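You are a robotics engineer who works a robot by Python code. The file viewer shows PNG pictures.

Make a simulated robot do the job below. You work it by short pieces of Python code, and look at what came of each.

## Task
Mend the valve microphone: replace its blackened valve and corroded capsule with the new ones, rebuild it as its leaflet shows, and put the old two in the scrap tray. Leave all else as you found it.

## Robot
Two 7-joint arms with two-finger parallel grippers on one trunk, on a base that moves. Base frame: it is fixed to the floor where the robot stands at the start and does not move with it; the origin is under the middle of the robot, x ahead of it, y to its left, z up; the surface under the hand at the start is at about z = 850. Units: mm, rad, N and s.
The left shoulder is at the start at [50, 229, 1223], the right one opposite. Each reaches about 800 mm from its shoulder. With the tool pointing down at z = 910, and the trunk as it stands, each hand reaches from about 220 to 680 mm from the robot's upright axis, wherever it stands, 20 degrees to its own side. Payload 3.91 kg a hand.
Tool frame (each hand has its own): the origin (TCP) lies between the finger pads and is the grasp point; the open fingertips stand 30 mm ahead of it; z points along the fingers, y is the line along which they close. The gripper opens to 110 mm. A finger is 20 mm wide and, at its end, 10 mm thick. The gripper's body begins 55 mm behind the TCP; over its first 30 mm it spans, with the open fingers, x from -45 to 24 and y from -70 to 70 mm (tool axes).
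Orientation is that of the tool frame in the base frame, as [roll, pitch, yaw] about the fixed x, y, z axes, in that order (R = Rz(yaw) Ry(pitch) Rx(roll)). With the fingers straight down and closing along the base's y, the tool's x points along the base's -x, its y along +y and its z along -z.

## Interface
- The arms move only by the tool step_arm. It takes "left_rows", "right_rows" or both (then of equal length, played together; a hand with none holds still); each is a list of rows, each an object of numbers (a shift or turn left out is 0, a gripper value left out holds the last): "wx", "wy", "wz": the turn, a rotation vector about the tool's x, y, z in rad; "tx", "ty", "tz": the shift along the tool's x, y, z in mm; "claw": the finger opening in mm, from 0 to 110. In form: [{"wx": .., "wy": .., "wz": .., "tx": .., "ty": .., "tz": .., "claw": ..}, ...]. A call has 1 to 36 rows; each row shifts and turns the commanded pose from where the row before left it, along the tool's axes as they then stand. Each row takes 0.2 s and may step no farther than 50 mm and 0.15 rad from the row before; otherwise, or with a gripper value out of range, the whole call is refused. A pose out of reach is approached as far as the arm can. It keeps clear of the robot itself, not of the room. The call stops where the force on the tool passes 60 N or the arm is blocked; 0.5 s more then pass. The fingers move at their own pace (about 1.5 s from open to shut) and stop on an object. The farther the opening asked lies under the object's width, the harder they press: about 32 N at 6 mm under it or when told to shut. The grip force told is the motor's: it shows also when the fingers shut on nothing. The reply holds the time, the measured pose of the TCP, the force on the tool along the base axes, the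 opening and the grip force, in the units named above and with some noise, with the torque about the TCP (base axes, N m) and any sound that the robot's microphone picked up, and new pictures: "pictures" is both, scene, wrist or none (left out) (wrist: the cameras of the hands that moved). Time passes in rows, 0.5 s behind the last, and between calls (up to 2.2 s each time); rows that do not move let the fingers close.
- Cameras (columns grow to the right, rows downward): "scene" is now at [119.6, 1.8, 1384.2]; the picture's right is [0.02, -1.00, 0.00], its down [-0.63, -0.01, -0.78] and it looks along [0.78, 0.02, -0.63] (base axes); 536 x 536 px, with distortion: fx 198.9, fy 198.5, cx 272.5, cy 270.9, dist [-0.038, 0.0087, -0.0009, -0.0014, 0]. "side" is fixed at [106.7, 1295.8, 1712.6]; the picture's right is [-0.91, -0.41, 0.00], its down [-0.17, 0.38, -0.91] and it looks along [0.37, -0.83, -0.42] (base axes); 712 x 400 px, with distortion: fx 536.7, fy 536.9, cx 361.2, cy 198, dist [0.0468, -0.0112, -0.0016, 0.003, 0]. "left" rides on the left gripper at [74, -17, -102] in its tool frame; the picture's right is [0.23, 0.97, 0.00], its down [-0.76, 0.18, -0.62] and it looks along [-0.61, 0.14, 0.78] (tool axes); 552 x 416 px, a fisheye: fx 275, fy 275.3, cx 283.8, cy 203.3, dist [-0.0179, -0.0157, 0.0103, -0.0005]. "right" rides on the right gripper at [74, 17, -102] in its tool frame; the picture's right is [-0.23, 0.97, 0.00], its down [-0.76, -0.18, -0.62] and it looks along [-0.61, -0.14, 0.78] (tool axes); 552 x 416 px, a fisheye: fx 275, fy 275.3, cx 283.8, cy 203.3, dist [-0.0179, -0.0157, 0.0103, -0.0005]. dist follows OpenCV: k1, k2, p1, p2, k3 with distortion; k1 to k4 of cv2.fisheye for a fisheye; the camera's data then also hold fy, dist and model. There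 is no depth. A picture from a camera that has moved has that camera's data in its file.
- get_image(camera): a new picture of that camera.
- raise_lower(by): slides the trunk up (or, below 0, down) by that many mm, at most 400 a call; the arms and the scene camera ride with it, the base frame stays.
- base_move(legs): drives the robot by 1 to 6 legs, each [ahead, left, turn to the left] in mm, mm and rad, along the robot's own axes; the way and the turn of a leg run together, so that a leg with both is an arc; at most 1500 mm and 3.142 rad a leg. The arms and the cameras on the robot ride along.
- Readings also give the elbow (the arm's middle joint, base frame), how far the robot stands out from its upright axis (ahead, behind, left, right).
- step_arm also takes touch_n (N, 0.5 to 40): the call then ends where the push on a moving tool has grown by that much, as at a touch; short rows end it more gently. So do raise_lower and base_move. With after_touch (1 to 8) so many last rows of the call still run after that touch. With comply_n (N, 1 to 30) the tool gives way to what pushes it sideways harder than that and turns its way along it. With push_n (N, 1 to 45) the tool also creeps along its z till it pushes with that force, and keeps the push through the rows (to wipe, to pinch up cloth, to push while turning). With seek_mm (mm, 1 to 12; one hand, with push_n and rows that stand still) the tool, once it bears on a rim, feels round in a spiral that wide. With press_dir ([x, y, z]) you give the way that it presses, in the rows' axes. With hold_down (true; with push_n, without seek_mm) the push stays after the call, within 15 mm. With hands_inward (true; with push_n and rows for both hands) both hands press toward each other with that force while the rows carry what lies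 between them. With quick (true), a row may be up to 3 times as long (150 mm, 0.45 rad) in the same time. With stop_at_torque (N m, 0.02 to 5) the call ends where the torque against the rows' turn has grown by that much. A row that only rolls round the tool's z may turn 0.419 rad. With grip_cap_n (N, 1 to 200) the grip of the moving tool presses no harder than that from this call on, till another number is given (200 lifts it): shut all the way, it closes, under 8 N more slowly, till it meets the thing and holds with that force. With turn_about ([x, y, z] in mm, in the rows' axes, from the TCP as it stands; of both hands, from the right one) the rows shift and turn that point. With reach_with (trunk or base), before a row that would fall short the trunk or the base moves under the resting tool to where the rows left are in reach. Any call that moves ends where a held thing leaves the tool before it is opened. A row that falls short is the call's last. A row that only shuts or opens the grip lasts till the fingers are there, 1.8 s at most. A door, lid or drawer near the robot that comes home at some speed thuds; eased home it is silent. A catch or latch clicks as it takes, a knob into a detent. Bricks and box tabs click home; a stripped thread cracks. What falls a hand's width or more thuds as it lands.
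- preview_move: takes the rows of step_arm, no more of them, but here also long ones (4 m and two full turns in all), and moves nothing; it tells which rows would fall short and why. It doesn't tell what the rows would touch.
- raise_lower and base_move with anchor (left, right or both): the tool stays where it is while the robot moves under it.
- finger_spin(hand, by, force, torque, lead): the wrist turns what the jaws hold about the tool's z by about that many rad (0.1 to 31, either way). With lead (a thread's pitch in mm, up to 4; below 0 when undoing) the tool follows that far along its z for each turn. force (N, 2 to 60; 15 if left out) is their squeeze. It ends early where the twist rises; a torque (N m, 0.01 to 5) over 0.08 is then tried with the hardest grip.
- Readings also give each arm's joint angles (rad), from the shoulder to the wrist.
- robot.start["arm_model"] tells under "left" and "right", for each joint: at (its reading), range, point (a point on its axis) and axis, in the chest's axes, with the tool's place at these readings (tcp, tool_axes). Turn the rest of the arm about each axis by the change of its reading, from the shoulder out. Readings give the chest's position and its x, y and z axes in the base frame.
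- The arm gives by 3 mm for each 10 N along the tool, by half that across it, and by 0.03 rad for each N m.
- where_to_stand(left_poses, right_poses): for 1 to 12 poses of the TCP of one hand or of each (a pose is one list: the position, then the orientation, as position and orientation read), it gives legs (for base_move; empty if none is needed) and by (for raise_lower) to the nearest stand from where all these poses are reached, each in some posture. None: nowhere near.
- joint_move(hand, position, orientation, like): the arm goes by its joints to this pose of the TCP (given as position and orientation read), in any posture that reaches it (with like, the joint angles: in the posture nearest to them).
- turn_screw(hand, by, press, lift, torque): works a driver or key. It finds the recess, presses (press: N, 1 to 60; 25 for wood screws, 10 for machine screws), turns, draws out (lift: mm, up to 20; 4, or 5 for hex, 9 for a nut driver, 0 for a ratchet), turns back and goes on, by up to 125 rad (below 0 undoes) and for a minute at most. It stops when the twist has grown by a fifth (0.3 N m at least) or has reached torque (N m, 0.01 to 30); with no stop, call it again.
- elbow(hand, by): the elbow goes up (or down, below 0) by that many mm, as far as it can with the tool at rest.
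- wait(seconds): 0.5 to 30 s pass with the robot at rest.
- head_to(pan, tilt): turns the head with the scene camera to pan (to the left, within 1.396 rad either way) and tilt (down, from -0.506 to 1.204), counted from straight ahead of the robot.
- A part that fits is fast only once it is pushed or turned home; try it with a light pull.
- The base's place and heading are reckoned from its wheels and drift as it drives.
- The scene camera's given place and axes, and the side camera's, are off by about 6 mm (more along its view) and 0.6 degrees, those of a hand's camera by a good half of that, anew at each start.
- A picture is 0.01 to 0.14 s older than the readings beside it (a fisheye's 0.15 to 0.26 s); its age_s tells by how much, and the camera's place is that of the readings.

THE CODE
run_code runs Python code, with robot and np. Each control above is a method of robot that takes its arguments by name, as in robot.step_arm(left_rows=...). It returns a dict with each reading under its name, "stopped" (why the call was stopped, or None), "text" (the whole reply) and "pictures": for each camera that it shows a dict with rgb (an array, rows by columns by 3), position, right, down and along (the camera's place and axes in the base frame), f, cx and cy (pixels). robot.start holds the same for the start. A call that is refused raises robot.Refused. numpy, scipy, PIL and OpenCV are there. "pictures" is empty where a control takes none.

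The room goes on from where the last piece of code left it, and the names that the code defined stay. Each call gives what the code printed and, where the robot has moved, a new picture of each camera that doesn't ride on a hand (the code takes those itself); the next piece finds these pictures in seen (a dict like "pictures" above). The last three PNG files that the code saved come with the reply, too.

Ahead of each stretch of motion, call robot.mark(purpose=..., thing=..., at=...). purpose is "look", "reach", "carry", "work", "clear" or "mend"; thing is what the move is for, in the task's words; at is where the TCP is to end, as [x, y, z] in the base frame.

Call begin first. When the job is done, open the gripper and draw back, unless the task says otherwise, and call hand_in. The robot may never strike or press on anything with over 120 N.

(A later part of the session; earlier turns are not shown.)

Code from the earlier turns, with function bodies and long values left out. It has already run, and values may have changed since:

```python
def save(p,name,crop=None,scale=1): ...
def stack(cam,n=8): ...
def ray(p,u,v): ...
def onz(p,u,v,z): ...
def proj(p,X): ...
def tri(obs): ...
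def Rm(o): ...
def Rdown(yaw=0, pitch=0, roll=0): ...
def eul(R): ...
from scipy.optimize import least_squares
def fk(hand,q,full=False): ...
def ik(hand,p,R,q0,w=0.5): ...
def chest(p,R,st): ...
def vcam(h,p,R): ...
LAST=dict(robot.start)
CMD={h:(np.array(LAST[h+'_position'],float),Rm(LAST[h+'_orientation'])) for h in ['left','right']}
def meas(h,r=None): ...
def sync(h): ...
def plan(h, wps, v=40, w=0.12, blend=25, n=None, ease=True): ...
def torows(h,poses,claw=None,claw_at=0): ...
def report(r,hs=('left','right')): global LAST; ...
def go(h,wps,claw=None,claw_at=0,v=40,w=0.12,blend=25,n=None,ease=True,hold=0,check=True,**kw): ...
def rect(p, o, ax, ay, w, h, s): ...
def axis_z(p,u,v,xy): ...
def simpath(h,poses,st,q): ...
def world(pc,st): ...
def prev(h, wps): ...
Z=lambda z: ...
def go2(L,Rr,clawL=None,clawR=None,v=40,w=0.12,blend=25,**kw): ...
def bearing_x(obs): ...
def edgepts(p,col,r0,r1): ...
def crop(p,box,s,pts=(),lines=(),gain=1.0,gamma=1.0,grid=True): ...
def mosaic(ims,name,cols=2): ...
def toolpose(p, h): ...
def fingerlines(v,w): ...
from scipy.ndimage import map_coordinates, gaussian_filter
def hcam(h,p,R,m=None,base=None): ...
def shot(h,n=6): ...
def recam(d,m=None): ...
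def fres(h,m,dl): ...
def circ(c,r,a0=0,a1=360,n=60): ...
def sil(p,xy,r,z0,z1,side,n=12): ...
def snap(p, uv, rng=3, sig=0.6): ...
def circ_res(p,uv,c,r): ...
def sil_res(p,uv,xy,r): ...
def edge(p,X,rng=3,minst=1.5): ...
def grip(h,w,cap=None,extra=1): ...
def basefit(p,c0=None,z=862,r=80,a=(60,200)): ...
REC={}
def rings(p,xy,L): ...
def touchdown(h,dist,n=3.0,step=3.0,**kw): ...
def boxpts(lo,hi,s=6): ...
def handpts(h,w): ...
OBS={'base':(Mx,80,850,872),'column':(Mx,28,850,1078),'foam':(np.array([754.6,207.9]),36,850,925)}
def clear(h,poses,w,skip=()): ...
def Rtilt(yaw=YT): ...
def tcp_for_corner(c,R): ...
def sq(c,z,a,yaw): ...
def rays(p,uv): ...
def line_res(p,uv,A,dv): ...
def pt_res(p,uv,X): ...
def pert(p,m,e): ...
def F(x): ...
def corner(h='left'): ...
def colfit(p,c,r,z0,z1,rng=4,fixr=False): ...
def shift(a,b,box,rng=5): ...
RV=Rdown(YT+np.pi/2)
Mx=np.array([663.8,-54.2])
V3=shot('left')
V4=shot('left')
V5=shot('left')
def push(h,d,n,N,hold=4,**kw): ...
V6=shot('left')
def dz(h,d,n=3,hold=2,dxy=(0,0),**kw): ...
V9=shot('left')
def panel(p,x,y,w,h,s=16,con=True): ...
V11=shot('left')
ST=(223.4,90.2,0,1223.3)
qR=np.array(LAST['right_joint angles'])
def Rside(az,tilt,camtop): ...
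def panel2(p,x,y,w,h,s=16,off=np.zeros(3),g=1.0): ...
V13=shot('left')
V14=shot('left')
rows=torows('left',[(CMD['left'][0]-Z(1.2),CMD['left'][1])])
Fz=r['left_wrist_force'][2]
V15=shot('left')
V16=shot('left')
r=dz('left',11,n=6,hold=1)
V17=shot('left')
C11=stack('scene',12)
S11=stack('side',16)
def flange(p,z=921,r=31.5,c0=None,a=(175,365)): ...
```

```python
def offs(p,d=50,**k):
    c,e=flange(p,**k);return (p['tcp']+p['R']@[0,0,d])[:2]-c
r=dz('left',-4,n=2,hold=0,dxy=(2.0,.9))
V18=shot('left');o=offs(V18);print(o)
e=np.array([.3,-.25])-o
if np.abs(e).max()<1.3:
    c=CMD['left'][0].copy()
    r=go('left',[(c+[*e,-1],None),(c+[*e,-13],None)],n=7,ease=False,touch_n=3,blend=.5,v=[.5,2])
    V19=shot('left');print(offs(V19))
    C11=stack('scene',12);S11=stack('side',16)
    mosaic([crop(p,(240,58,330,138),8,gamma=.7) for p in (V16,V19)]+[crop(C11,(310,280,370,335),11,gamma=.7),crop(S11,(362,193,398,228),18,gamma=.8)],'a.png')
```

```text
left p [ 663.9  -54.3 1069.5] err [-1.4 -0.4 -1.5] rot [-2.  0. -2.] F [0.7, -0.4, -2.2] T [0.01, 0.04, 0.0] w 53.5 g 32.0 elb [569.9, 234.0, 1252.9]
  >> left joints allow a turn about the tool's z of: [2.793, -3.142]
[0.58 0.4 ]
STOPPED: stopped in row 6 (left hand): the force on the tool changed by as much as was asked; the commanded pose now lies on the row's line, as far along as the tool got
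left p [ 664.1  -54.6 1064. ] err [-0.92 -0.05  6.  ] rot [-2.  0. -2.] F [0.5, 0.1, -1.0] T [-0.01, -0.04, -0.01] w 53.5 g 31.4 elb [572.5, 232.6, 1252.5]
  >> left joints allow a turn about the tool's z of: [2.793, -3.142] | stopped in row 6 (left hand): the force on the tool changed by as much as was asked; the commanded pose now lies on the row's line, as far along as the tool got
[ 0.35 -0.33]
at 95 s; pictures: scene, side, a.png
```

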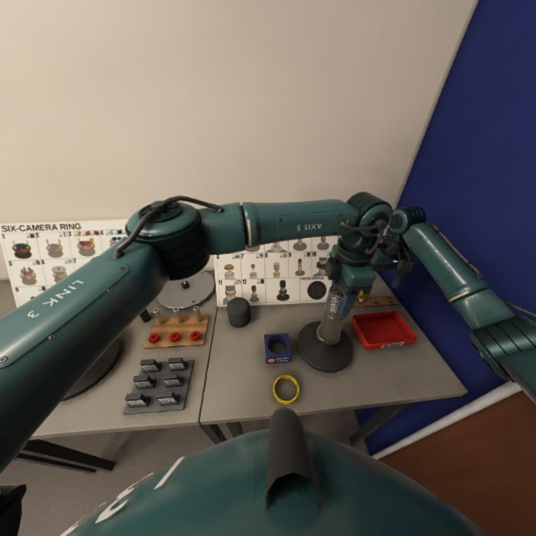

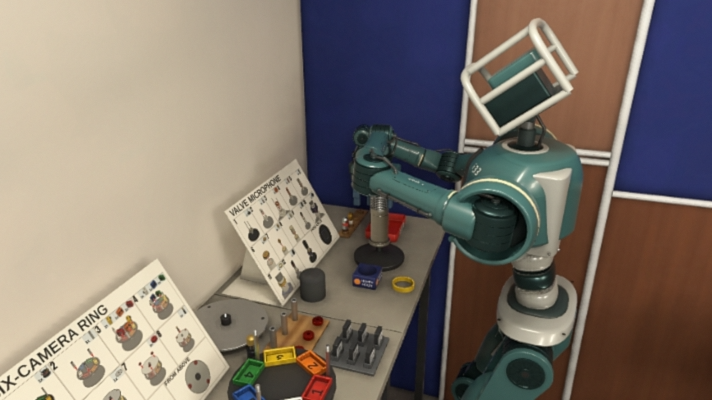

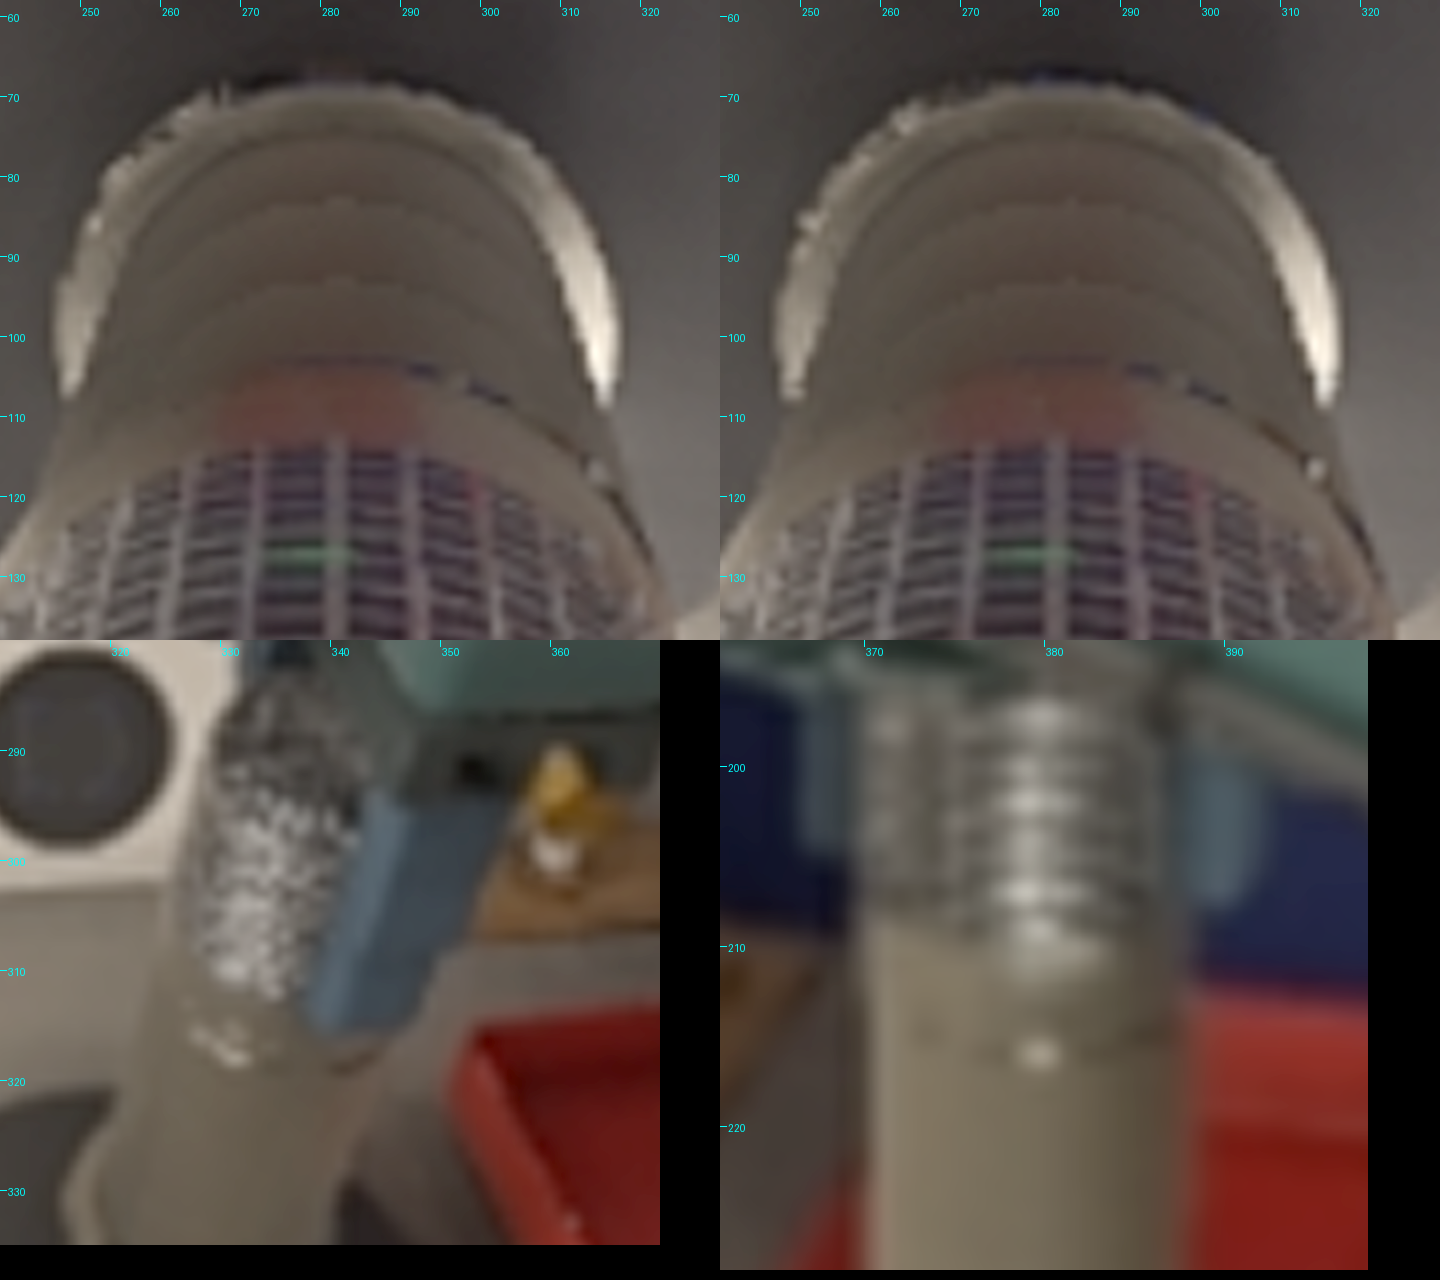

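```python
AZ=1.12;RH=Rdown(AZ,np.pi/2);az=RH[:,2]
Mx=np.array([663.3,-54.6]);M3=np.array([*Mx,0.])
tgH=M3+Z(1006.3)-az*18;preH=tgH-az*72
def tcp_w(W,R): return np.array(W,float)+R[:,2]*190
Ra=Rdown(0.2,0.75);Rb=Rdown(0.55,1.3)
wa=(tcp_w([690,-235,1110],Ra),Ra);wb=(tcp_w([590,-280,1030],Rb),Rb)
wps=[wa,wb,(preH,RH)];print([w[0] for w in wps])
ps=plan('right',wps,n=24,blend=40);o=simpath('right',ps,ST,qR)
for (q,e),(p,R) in list(zip(o,ps))[1::3]: print(p.round(),round(e,1),world(fk('right',q,True)[2][3],ST).round(),q)
OBS['tray']=(np.array([700,-240.]),100,850,890);OBS['valveN']=(np.array([830,-165.]),12,850,925);OBS['capsN']=(np.array([835,-222.]),16,850,915)
print(clear('right',ps+[(tgH,RH)],80),prev('right',wps+[(tgH,RH)]))
```

```text
[array([ 816.93, -209.27,  970.98]), array([ 746.08, -184.31,  979.18]), array([ 624.09, -135.61, 1006.3 ])]
[ 795. -214.  998.] 0.0 [ 504. -299. 1091.] [ 0.99  0.58 -0.62  1.29  0.88 -1.84  0.24]
[ 804. -212.  987.] 0.0 [ 469. -321. 1065.] [ 0.83  0.66 -0.55  1.5   0.84 -1.58  0.25]
[ 807. -208.  977.] 0.0 [ 428. -338. 1042.] [ 0.63  0.73 -0.48  1.66  0.76 -1.28  0.25]
[ 795. -202.  974.] 0.0 [ 381. -356. 1029.] [ 0.42  0.8  -0.39  1.78  0.78 -0.94  0.18]
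[ 764. -191.  977.] 0.0 [ 332. -377. 1033.] [ 0.2   0.9  -0.33  1.87  0.95 -0.57 -0.01]
[ 726. -176.  984.] 0.1 [ 294. -388. 1039.] [ 0.    0.95 -0.24  1.9   1.6  -0.32 -0.71]
[ 678. -157.  994.] 0.0 [ 261. -352.  998.] [-0.15  0.76  0.02  1.91  2.   -0.69 -1.23]
[ 629. -138. 1005.] 0.0 [ 244. -339.  987.] [-0.21  0.69  0.09  1.92  2.18 -0.95 -1.41]
{('cam', 'tray'): 15.4, ('fing', 'column'): 12.5, ('fing', 'valveN'): 23.5} every row is in reach
at 95 s; pictures: scene, side
```

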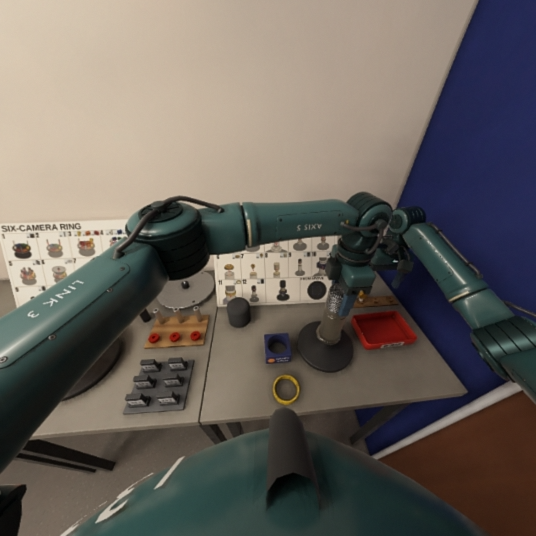

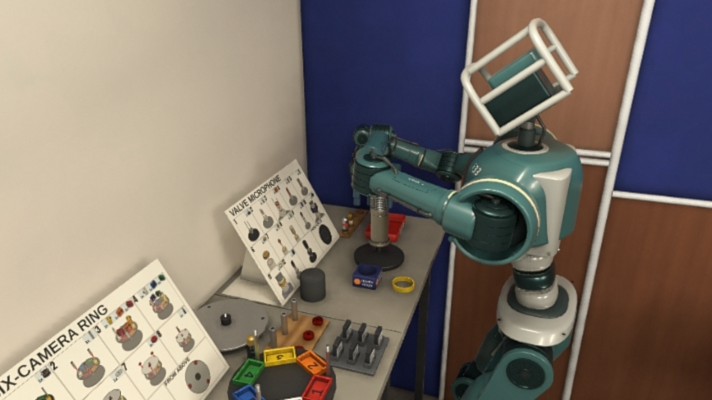

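```python
Ra=Rdown(0.12,0.5);wa=(tcp_w([735,-222,1160],Ra),Ra)
print(wa[0],clear('right',plan('right',[wa],n=10),110))
robot.mark(purpose='reach',thing='deck',at=tgH.tolist())
r=go('right',[wa],claw=80);print(r['right_joint angles'],r['stands out'])
r=robot.elbow(hand='right',by=-70);report(r,['right']);print(r['right_joint angles'],r['stands out'])
```

```text
[ 825.44 -211.1   993.26] {}
right p [ 824.1 -209.3  990.5] err [-1.34  1.8  -2.76] rot [-1.  1.  2.] F [0.2, -0.1, 0.0] T [-0.02, -0.01, 0.03] w 79.8 g 0.0 elb [468.8, -319.3, 1060.6]
  >> right joints allow a turn about the tool's z of: [3.665, -3.491]
[0.803, 0.654, -0.546, 1.511, 0.766, -1.461, 0.274] [629.0, 295.0, 295.0, 482.0]
right p [ 823.7 -210.3  990.3] err [-1.74  0.8  -2.96] rot [-3.  2.  2.] F [-0.5, -0.4, -0.4] T [0.0, 0.02, 0.0] w 79.8 g 0.0 elb [475.2, -235.4, 1009.2]
[0.677, 0.319, -0.094, 1.511, 0.391, -1.662, -0.031] [628.0, 295.0, 295.0, 381.0]
at 98 s; pictures: scene, side
```

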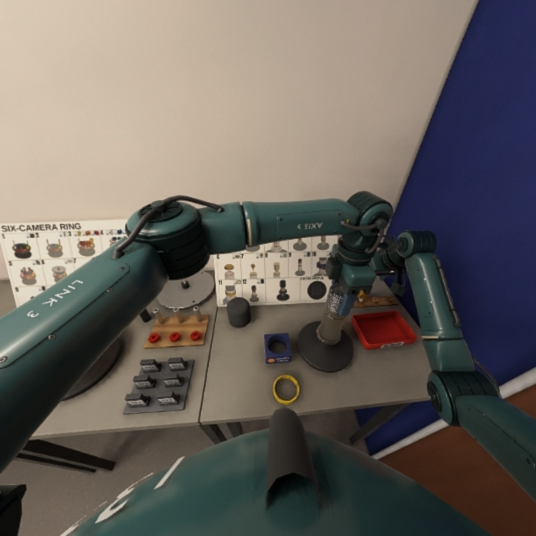

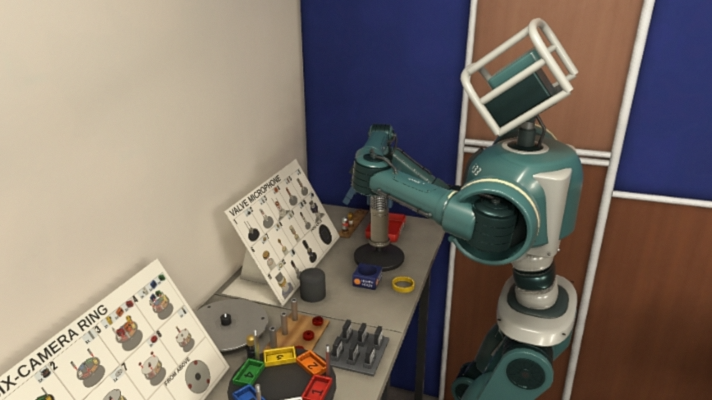

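```python
def elbows(h,ps,show=False):
    o=simpath(h,ps,ST,np.array(LAST[h+'_joint angles']));el=np.array([world(fk(h,q,True)[2][3],ST) for q,e in o])
    if show:
        for (q,e),(p,R),l in list(zip(o,ps,el))[1::3]: print(p.round(),round(e,1),l.round(),q)
    wall=np.where(el[:,0]>470,-397+(el[:,0]-503)*.09*(el[:,0]>540),-405+(el[:,0]-470)*.1)
    return 'elbow end %s, wall margin %.0f, low %.0f, err %.1f'%(el[-1].round(),(el[:,1]-74-wall).min(),el[:,2].min(),max(e for q,e in o)),(el[:,1]-74-wall).min()
Rb=Rdown(0.6,1.2);wb=(tcp_w([600,-275,1060],Rb),Rb)
wps=[wb,(preH,RH)];ps=plan('right',wps,n=24,blend=40)
t,m=elbows('right',ps+[(tgH,RH)],True);print(t,clear('right',ps,80))
if m>25:
    r=go('right',wps,blend=40,w=.11);print(r['right_joint angles'],r['stands out'])
    H1=shot('right');save(H1,'r.png',scale=2)
```

```text
[ 819. -208.  993.] 0.0 [ 464. -238.  999.] [ 0.64  0.33 -0.07  1.57  0.43 -1.63 -0.06]
[ 800. -200.  993.] 0.0 [ 427. -242.  974.] [ 0.48  0.34  0.02  1.72  0.54 -1.5  -0.16]
[ 781. -191.  992.] 0.0 [ 390. -242.  954.] [ 0.34  0.33  0.1   1.82  0.68 -1.35 -0.31]
[ 755. -180.  992.] 0.0 [ 350. -238.  939.] [ 0.2   0.32  0.18  1.91  0.86 -1.22 -0.49]
[ 730. -170.  994.] 0.0 [ 317. -233.  931.] [ 0.08  0.29  0.25  1.94  1.1  -1.13 -0.72]
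[ 701. -161.  997.] 0.0 [ 300. -232.  928.] [ 0.03  0.29  0.31  1.92  1.37 -1.18 -0.93]
[ 663. -148. 1001.] 0.0 [ 281. -226.  925.] [-0.04  0.26  0.36  1.92  1.6  -1.29 -1.09]
[ 628. -137. 1006.] 0.0 [ 267. -220.  924.] [-0.08  0.24  0.39  1.92  1.77 -1.4  -1.21]
elbow end [ 290. -189.  917.], wall margin 87, low 917, err 0.0 {('cam', 'tray'): 18.9, ('fing', 'column'): 15.8}
right p [ 621.5 -134.9 1007.3] err [-2.59  0.71  1.  ] rot [-2. -2. -1.] F [-0.2, 0.7, -0.2] T [0.01, 0.03, -0.02] w 79.8 g 0.0 elb [260.5, -229.5, 924.7]
  >> right joints allow a turn about the tool's z of: [4.887, -1.745]
[-0.108, 0.271, 0.368, 1.929, 1.81, -1.381, -1.23] [497.0, 295.0, 295.0, 445.0]
at 101 s; pictures: scene, side, r.png
```

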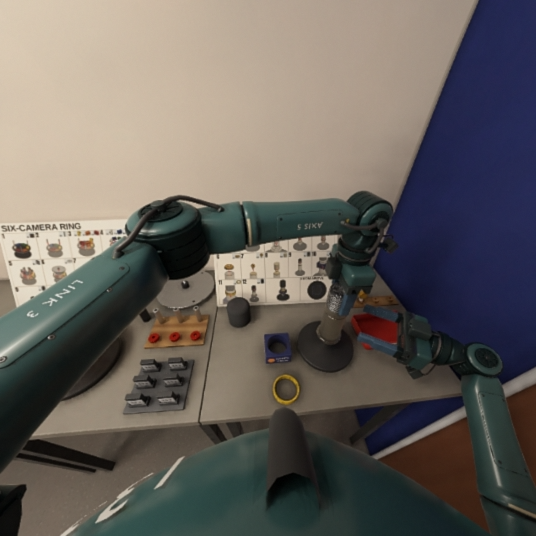

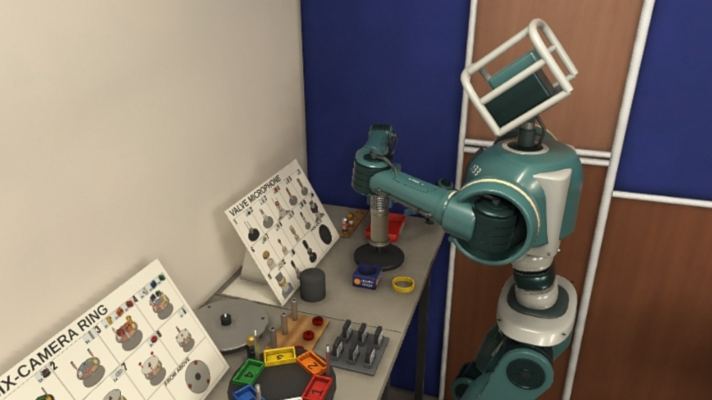

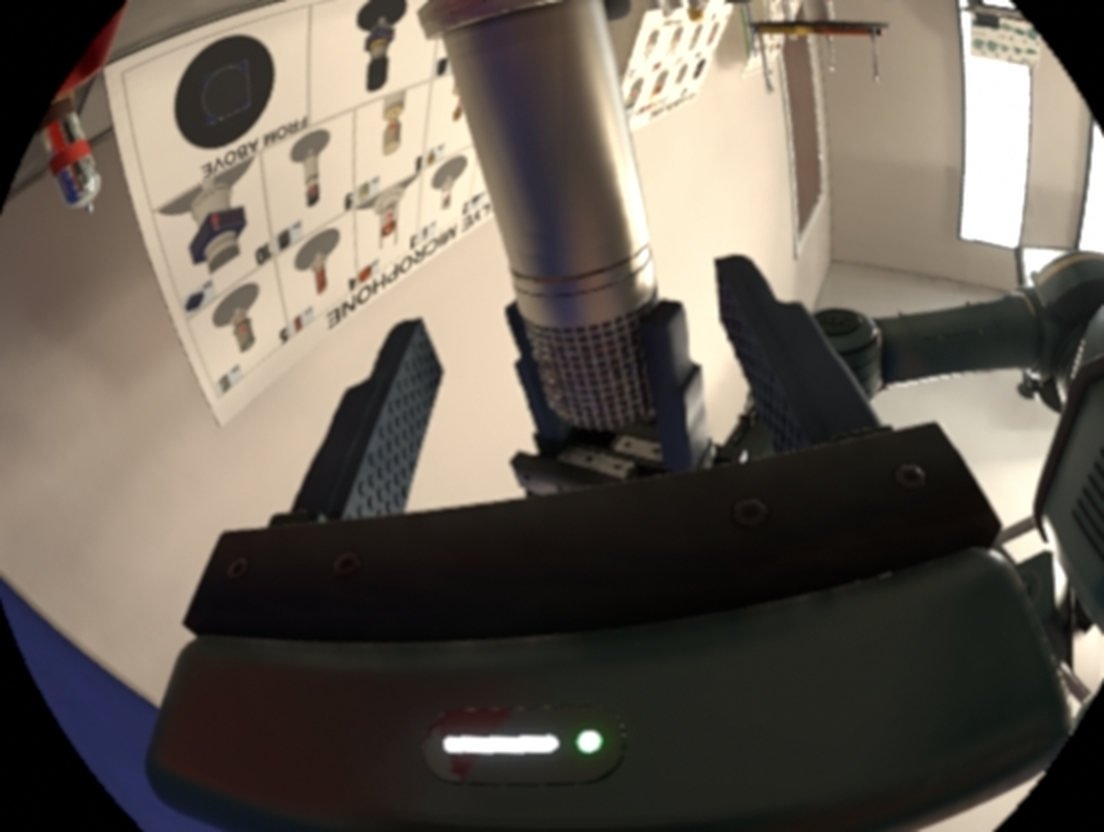

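```python
def axisfit(p,c,r,z0,z1,rng=5):
    c=np.array(c,float)
    for it in range(2):
        a=edge(p,sil(p,c,r,z0,z1,1),rng if it==0 else 2,2);b=edge(p,sil(p,c,r,z0,z1,-1),rng if it==0 else 2,2)
        s=least_squares(lambda x:np.r_[sil_res(p,a,x,r),sil_res(p,b,x,r),(x-c)*.05],c,loss='soft_l1',f_scale=.3);c=s.x
    return c,float(np.std(s.fun))
print(axisfit(H1,Mx,27,975,1010),colfit(H1,Mx,27,975,1010,5))
crop(H1,(240,100,360,200),10,gamma=.8,lines=[proj(H1,circ((*Mx,z),27,160,330)) for z in (1011.4,1017.4,1030.2)]).save('a.png')
```

```text
(array([680.92, -24.28]), 0.6302806608572309) (np.float64(-3.306488534847354), np.float64(-3.541048029293421), 12, 12)
at 101 s; pictures: a.png
```

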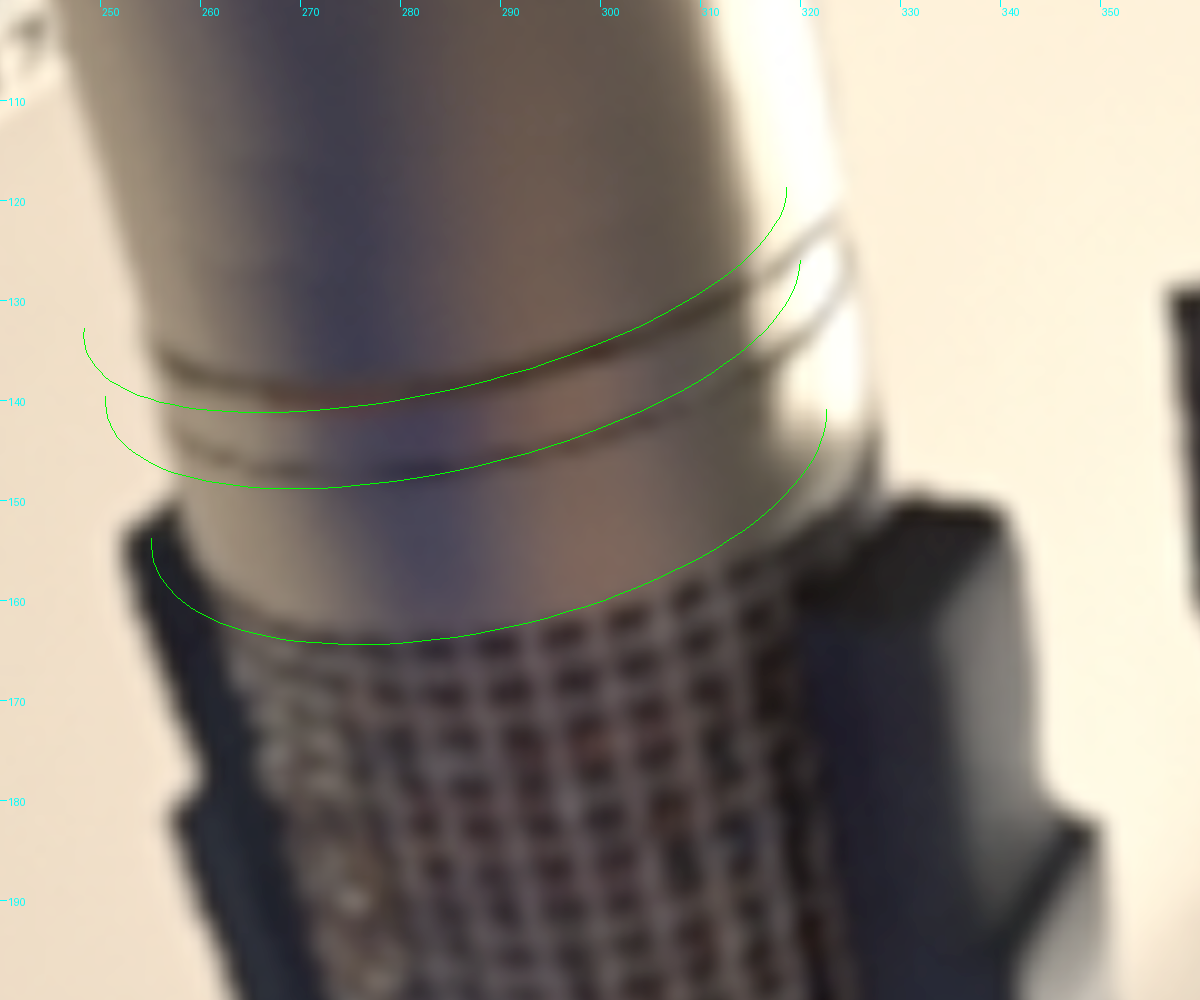

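```python
sync('right')
ay=RH[:,1]
r=go('right',[(preH+ay*4.3+az*15,RH),(tgH+ay*4.3,RH)],v=20,claw=70)
H2=shot('right');V20=shot('left')
MR=Mx+ay[:2]*4.3
def fl(p,w): return fingerlines(hcam(p['hand'],np.zeros(3),np.eye(3)),w+2.4)
crop(H2,(195,100,385,260),6,gamma=.7,lines=[proj(H2,circ((*MR,z),27,160,330)) for z in (1011.4,1017.4,1030.2)]+fl(H2,H2['w'])).save('a.png')
save(V20,'l.png',scale=2)
```

```text
right p [ 652.8  -67.4 1006. ] err [ 1.21  1.53 -0.3 ] rot [-3. -2.  2.] F [-0.5, 0.2, 0.7] T [-0.02, 0.0, -0.02] w 69.8 g 0.1 elb [285.5, -199.3, 918.8]
  >> right joints allow a turn about the tool's z of: [4.887, -1.745]
at 103 s; pictures: scene, side, a.png, l.png
```

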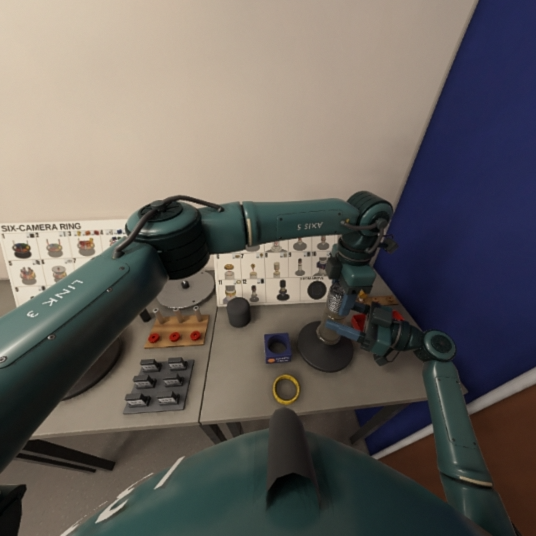

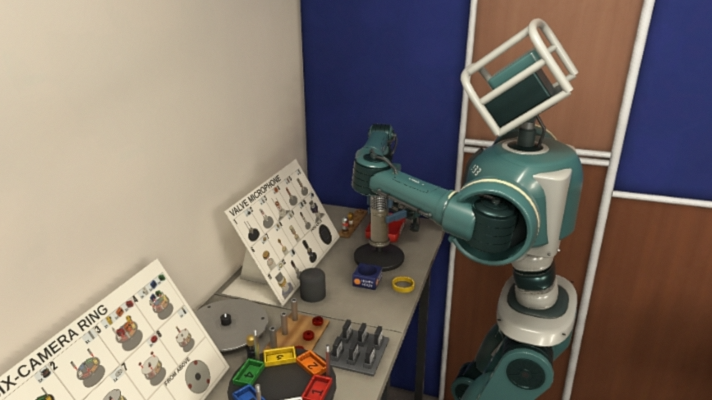

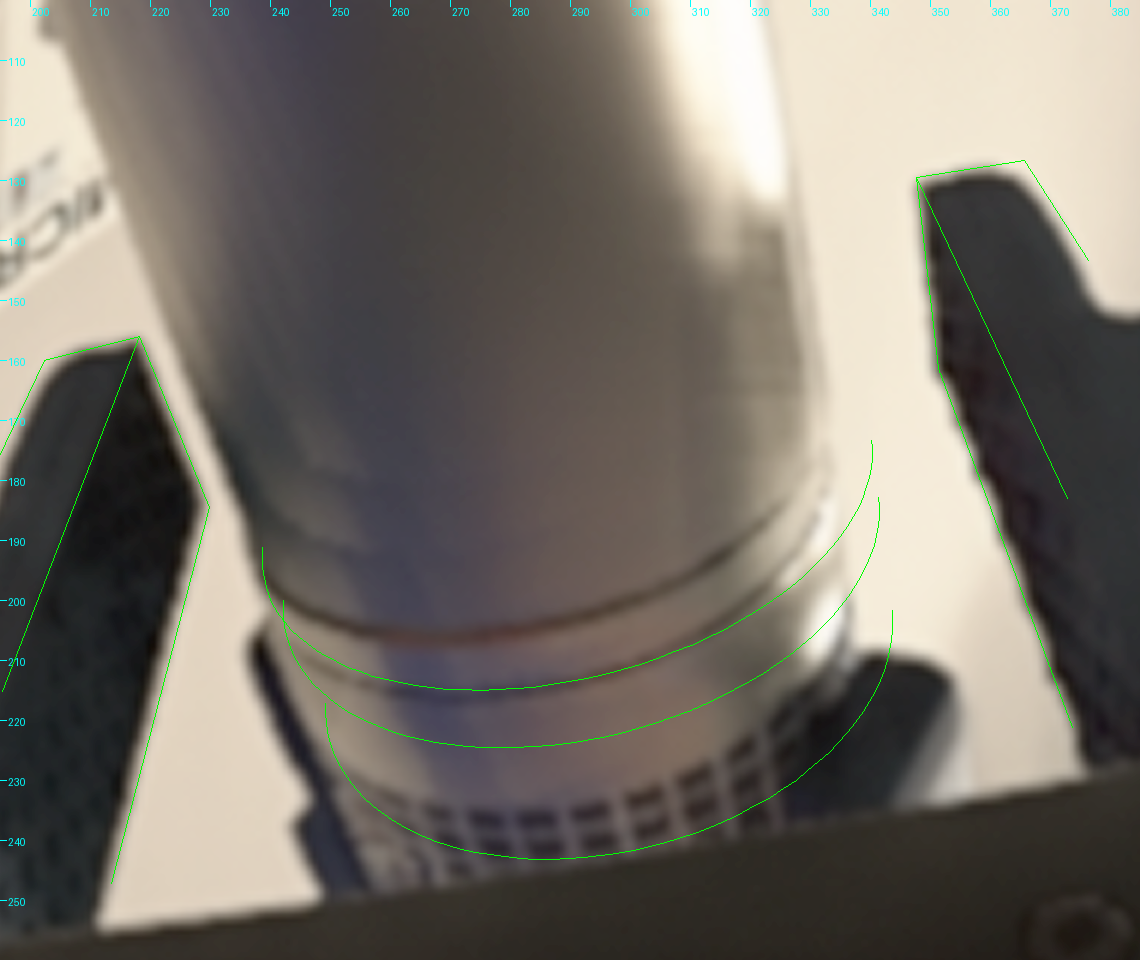

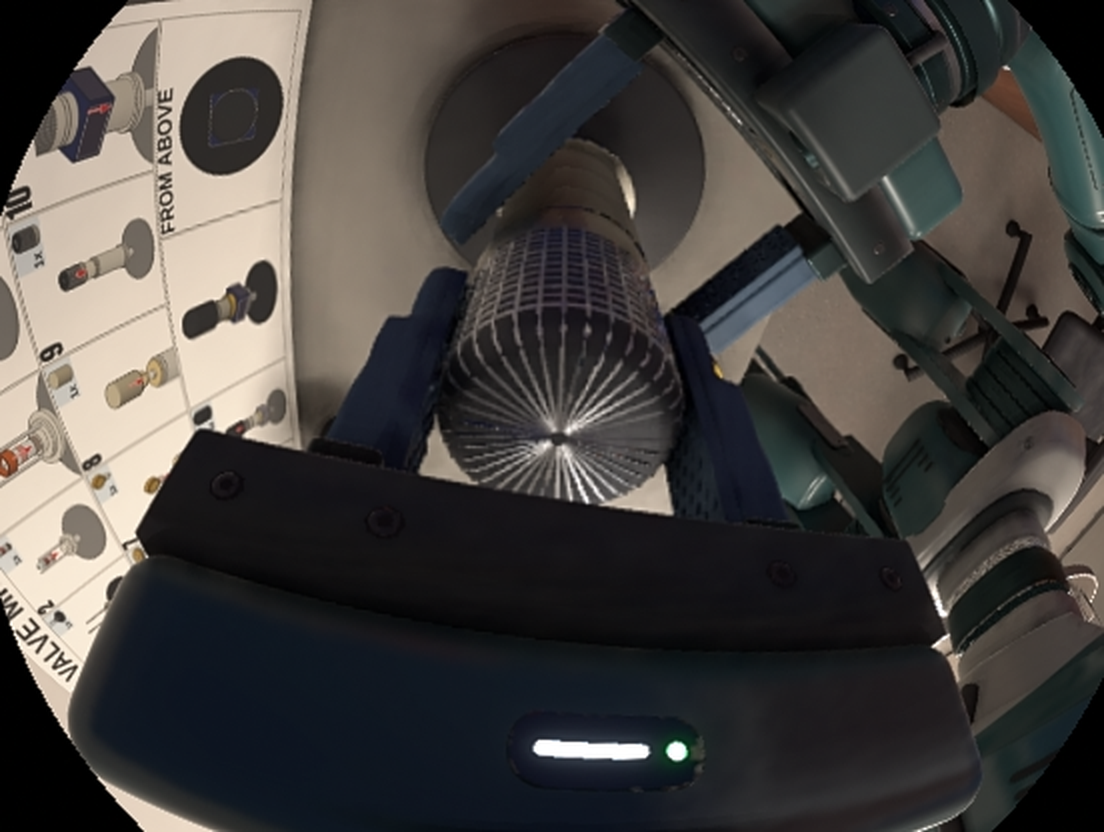

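```python
l2a=[(243,200.3),(250,203.7),(260,205.8),(272,206.2),(285,205),(300,200.8),(312,195),(322,187.3)];l2b=[(247,210),(258,214.3),(275,216),(295,213),(312,206),(324,197)]
s2=[(205.5,105),(215.5,135),(227,164),(236,188),(323.5,105),(328,135),(332.5,165)]
l1a=[(257,136),(262,138),(272,139.7),(285,139),(300,135.2),(310,131),(320,124)];l1b=[(261,145.5),(275,147.7),(290,146.5),(305,141.5),(318,135),(323,130)];s1=[(246,105),(251,120),(254.5,133),(321,103),(328,145)]
for p,a,b,c_ in [(H1,l1a,l1b,s1),(H2,l2a,l2b,s2)]:
    for rr in (26.6,27):
        s=least_squares(lambda x:np.r_[circ_res(p,a,[*x[:2],x[2]],rr-.2),circ_res(p,b,[*x[:2],x[2]+6],rr-.2),sil_res(p,c_,x[:2],rr)],[*Mx,1011.4],loss='soft_l1',f_scale=.4)
        print(rr,s.x,np.std(s.fun).round(2),'in tool',p['R'].T@(s.x-p['tcp']))
pr,Rr=meas('right');w=LAST['right_gripper_width']+2.4
Ls=[]
for sg in(-1,1):
    for t in (0,10): Ls.append(proj(V20,pr+np.array([[-10,sg*(w/2+t),-50],[-10,sg*(w/2+t),30],[10,sg*(w/2+t),30],[10,sg*(w/2+t),-50]])@Rr.T))
crop(V20,(205,10,425,200),6,gamma=.55,lines=Ls).save('a.png')
Ls=[proj(stack('scene',1),pr+np.array([[-10,w/2+10,-50],[-10,w/2+10,30],[10,w/2+10,30],[10,w/2+10,-50]])@Rr.T)]
C12=stack('scene',12);S12=stack('side',12)
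mosaic([crop(C12,(310,295,385,345),10,gamma=.7,lines=Ls),crop(S12,(362,193,412,228),15,gamma=.8)],'b.png')
```

```text
26.6 [ 660.3   -51.48 1012.23] 0.24 in tool [-5.06  1.5  91.98]
27 [ 661.73  -49.   1013.4 ] 0.26 in tool [-6.23  1.29 94.84]
26.6 [ 664.37  -48.22 1011.53] 0.25 in tool [-5.57 -2.12 22.29]
27 [ 665.41  -46.66 1012.71] 0.26 in tool [-6.75 -2.38 24.14]
at 103 s; pictures: a.png, b.png
```

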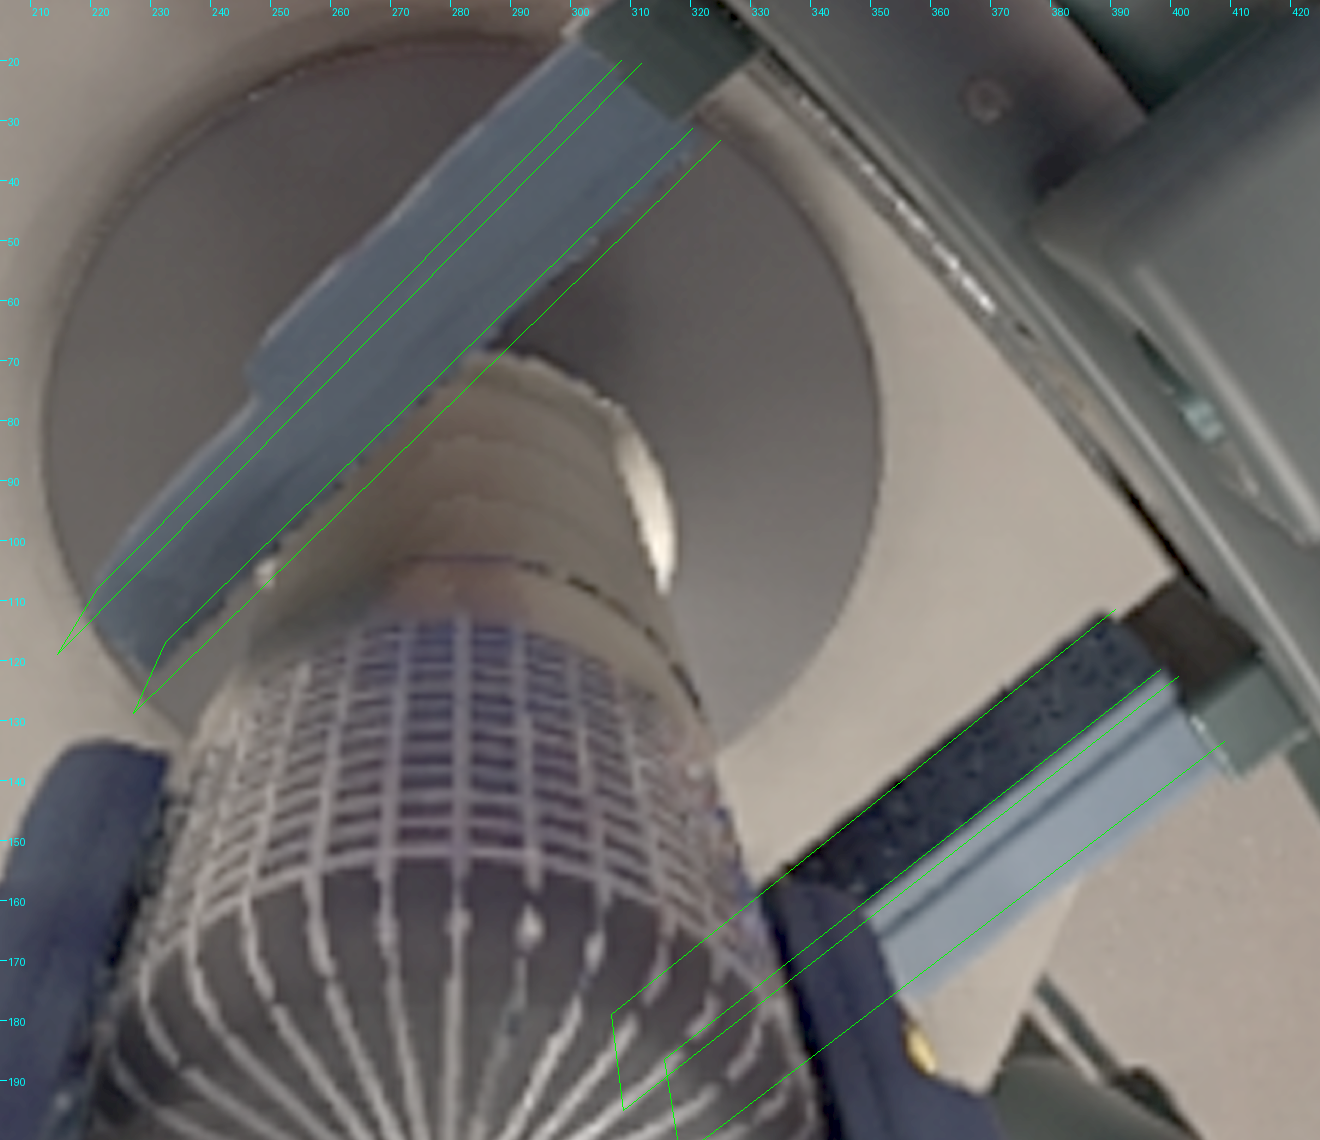

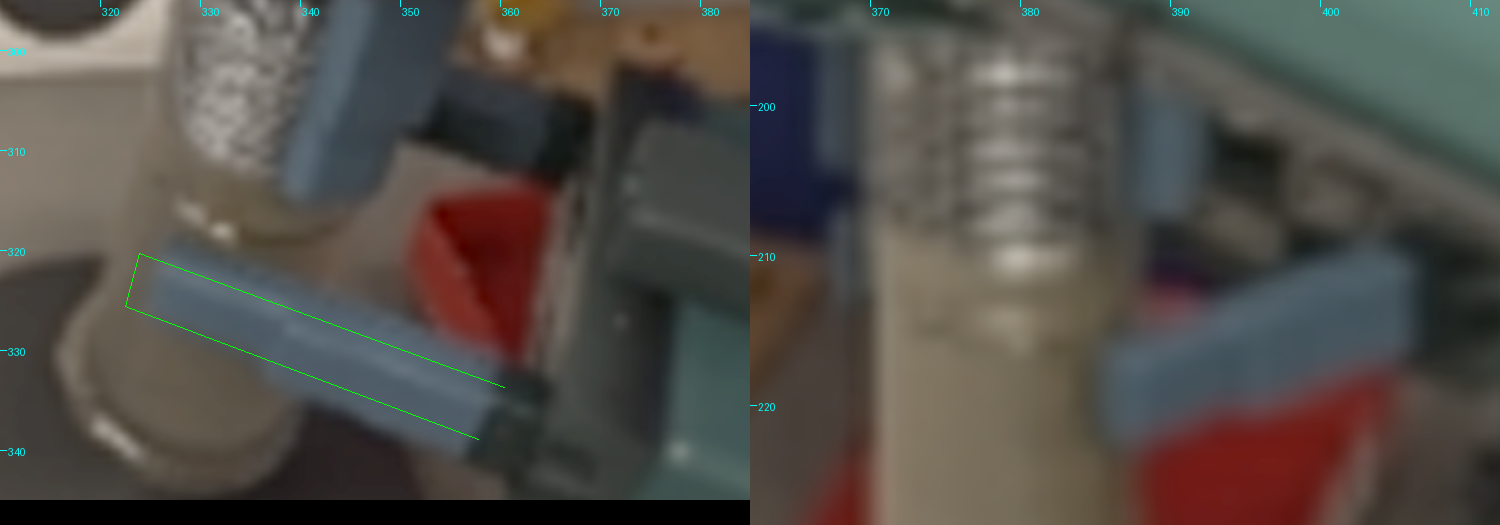

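```python
sync('right');c=CMD['right'][0].copy()
r=go('right',[(c-ay*2.0+az*2+Z(.8),None)],n=2,claw=63)
H3=shot('right')
def hfit(p,x0):
    x=np.array(x0,float)
    for it in range(2):
        def valley(X,rng):
            uv=proj(p,X);g=p['rgb'].astype(float).sum(2);out=[]
            for u,v in uv:
                s=np.arange(-rng,rng+.01,.1);pr=sum(map_coordinates(g,[v+s,u+k+0*s],order=3) for k in(-1,0,1));out.append((u,v+s[np.argmin(pr)]))
            return out
        a=valley(circ((*x[:2],x[2]),26.6,205,285,10),3.5 if it==0 else 2)
        e=np.r_[edge(p,sil(p,x[:2],26.8,975,992,1),4,2),edge(p,sil(p,x[:2],26.8,965,985,-1),4,2)]
        s=least_squares(lambda y:np.r_[circ_res(p,a,y,26.6),sil_res(p,e,y[:2],26.8)],x,loss='soft_l1',f_scale=.3);x=s.x
    return x,p['R'].T@(x-p['tcp']),np.std(s.fun)
print(hfit(H2,[664.8,-47.5,1012]),hfit(H3,[664.8,-47.5,1012]))
crop(H3,(195,100,385,260),5,gamma=.7,lines=[proj(H3,circ((664.8,-47.5,z),26.8,160,330)) for z in (1012,1018)]+fl(H3,H3['w'])).save('a.png')
```

```text
right p [ 654.9  -69.5 1005.3] err [-0.57 -3.03 -1.5 ] rot [ 8.  0. -3.] F [-0.3, 0.6, -0.7] T [0.01, -0.02, 0.0] w 63.2 g 0.0 elb [285.8, -200.4, 919.5]
  >> right joints allow a turn about the tool's z of: [4.887, -1.745]
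(array([ 665.46,  -47.01, 1012.32]), array([-6.36, -2.58, 23.85]), np.float64(0.26088793360510265)) (array([ 664.39,  -52.67, 1011.1 ]), array([-5.71, -1.19, 19.31]), np.float64(0.24046218548310694))
at 104 s; pictures: scene, side, a.png
```

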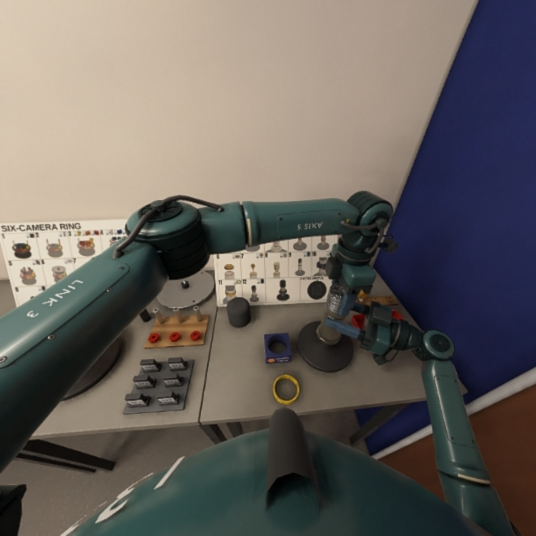

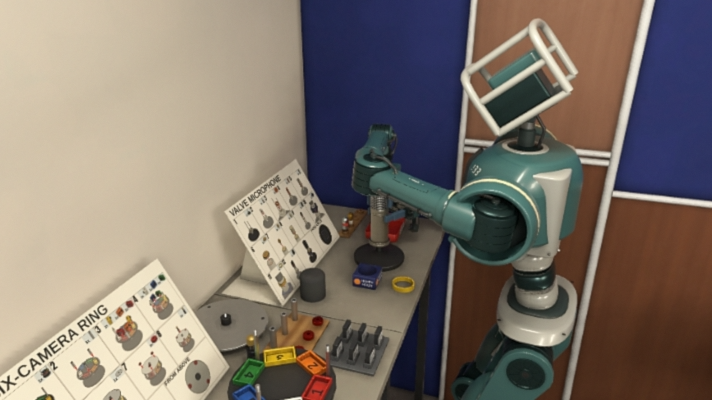

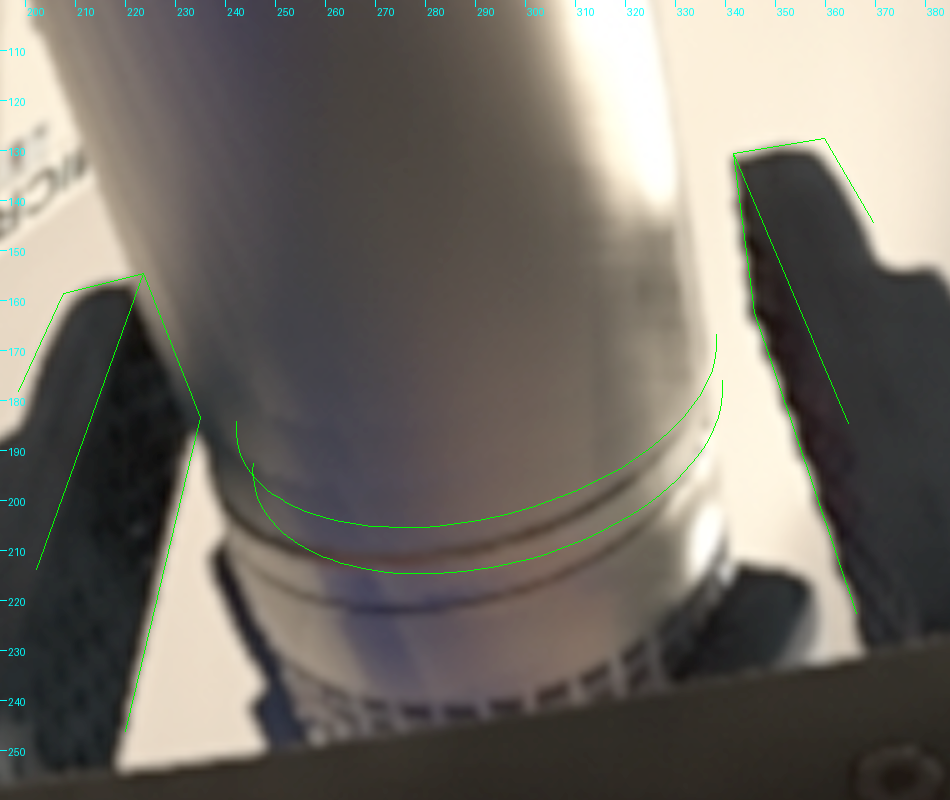

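```python
r=robot.step_arm(right_rows=[dict(ty=-1.0),dict(claw=0),dict(),dict()],grip_cap_n=40);report(r);sync('right')
H4=shot('right');print(hfit(H4,[664.4,-52.5,1011]))
crop(H4,(195,100,385,260),5,gamma=.7).save('a.png')
```

```text
left p [ 663.6  -55.1 1065. ] err [-0.5 -0.5  1. ] rot [ 0. -2.  0.] F [-0.7, 0.9, 0.0] T [0.05, 0.01, -0.01] w 53.5 g 31.5 elb [570.8, 233.1, 1253.2]
right p [ 655.3  -69.3 1006.3] err [-0.17 -2.83 -0.5 ] rot [ 8. -1.  1.] F [-0.6, -0.1, 2.4] T [0.04, -0.06, 0.0] w 53.2 g 32.1 elb [286.4, -201.1, 918.7]
  >> right joints allow a turn about the tool's z of: [4.887, -1.745]
(array([ 663.03,  -53.25, 1011.76]), array([-5.36, -0.03, 17.84]), np.float64(0.16957577292953993))
at 105 s; pictures: scene, side, a.png
```

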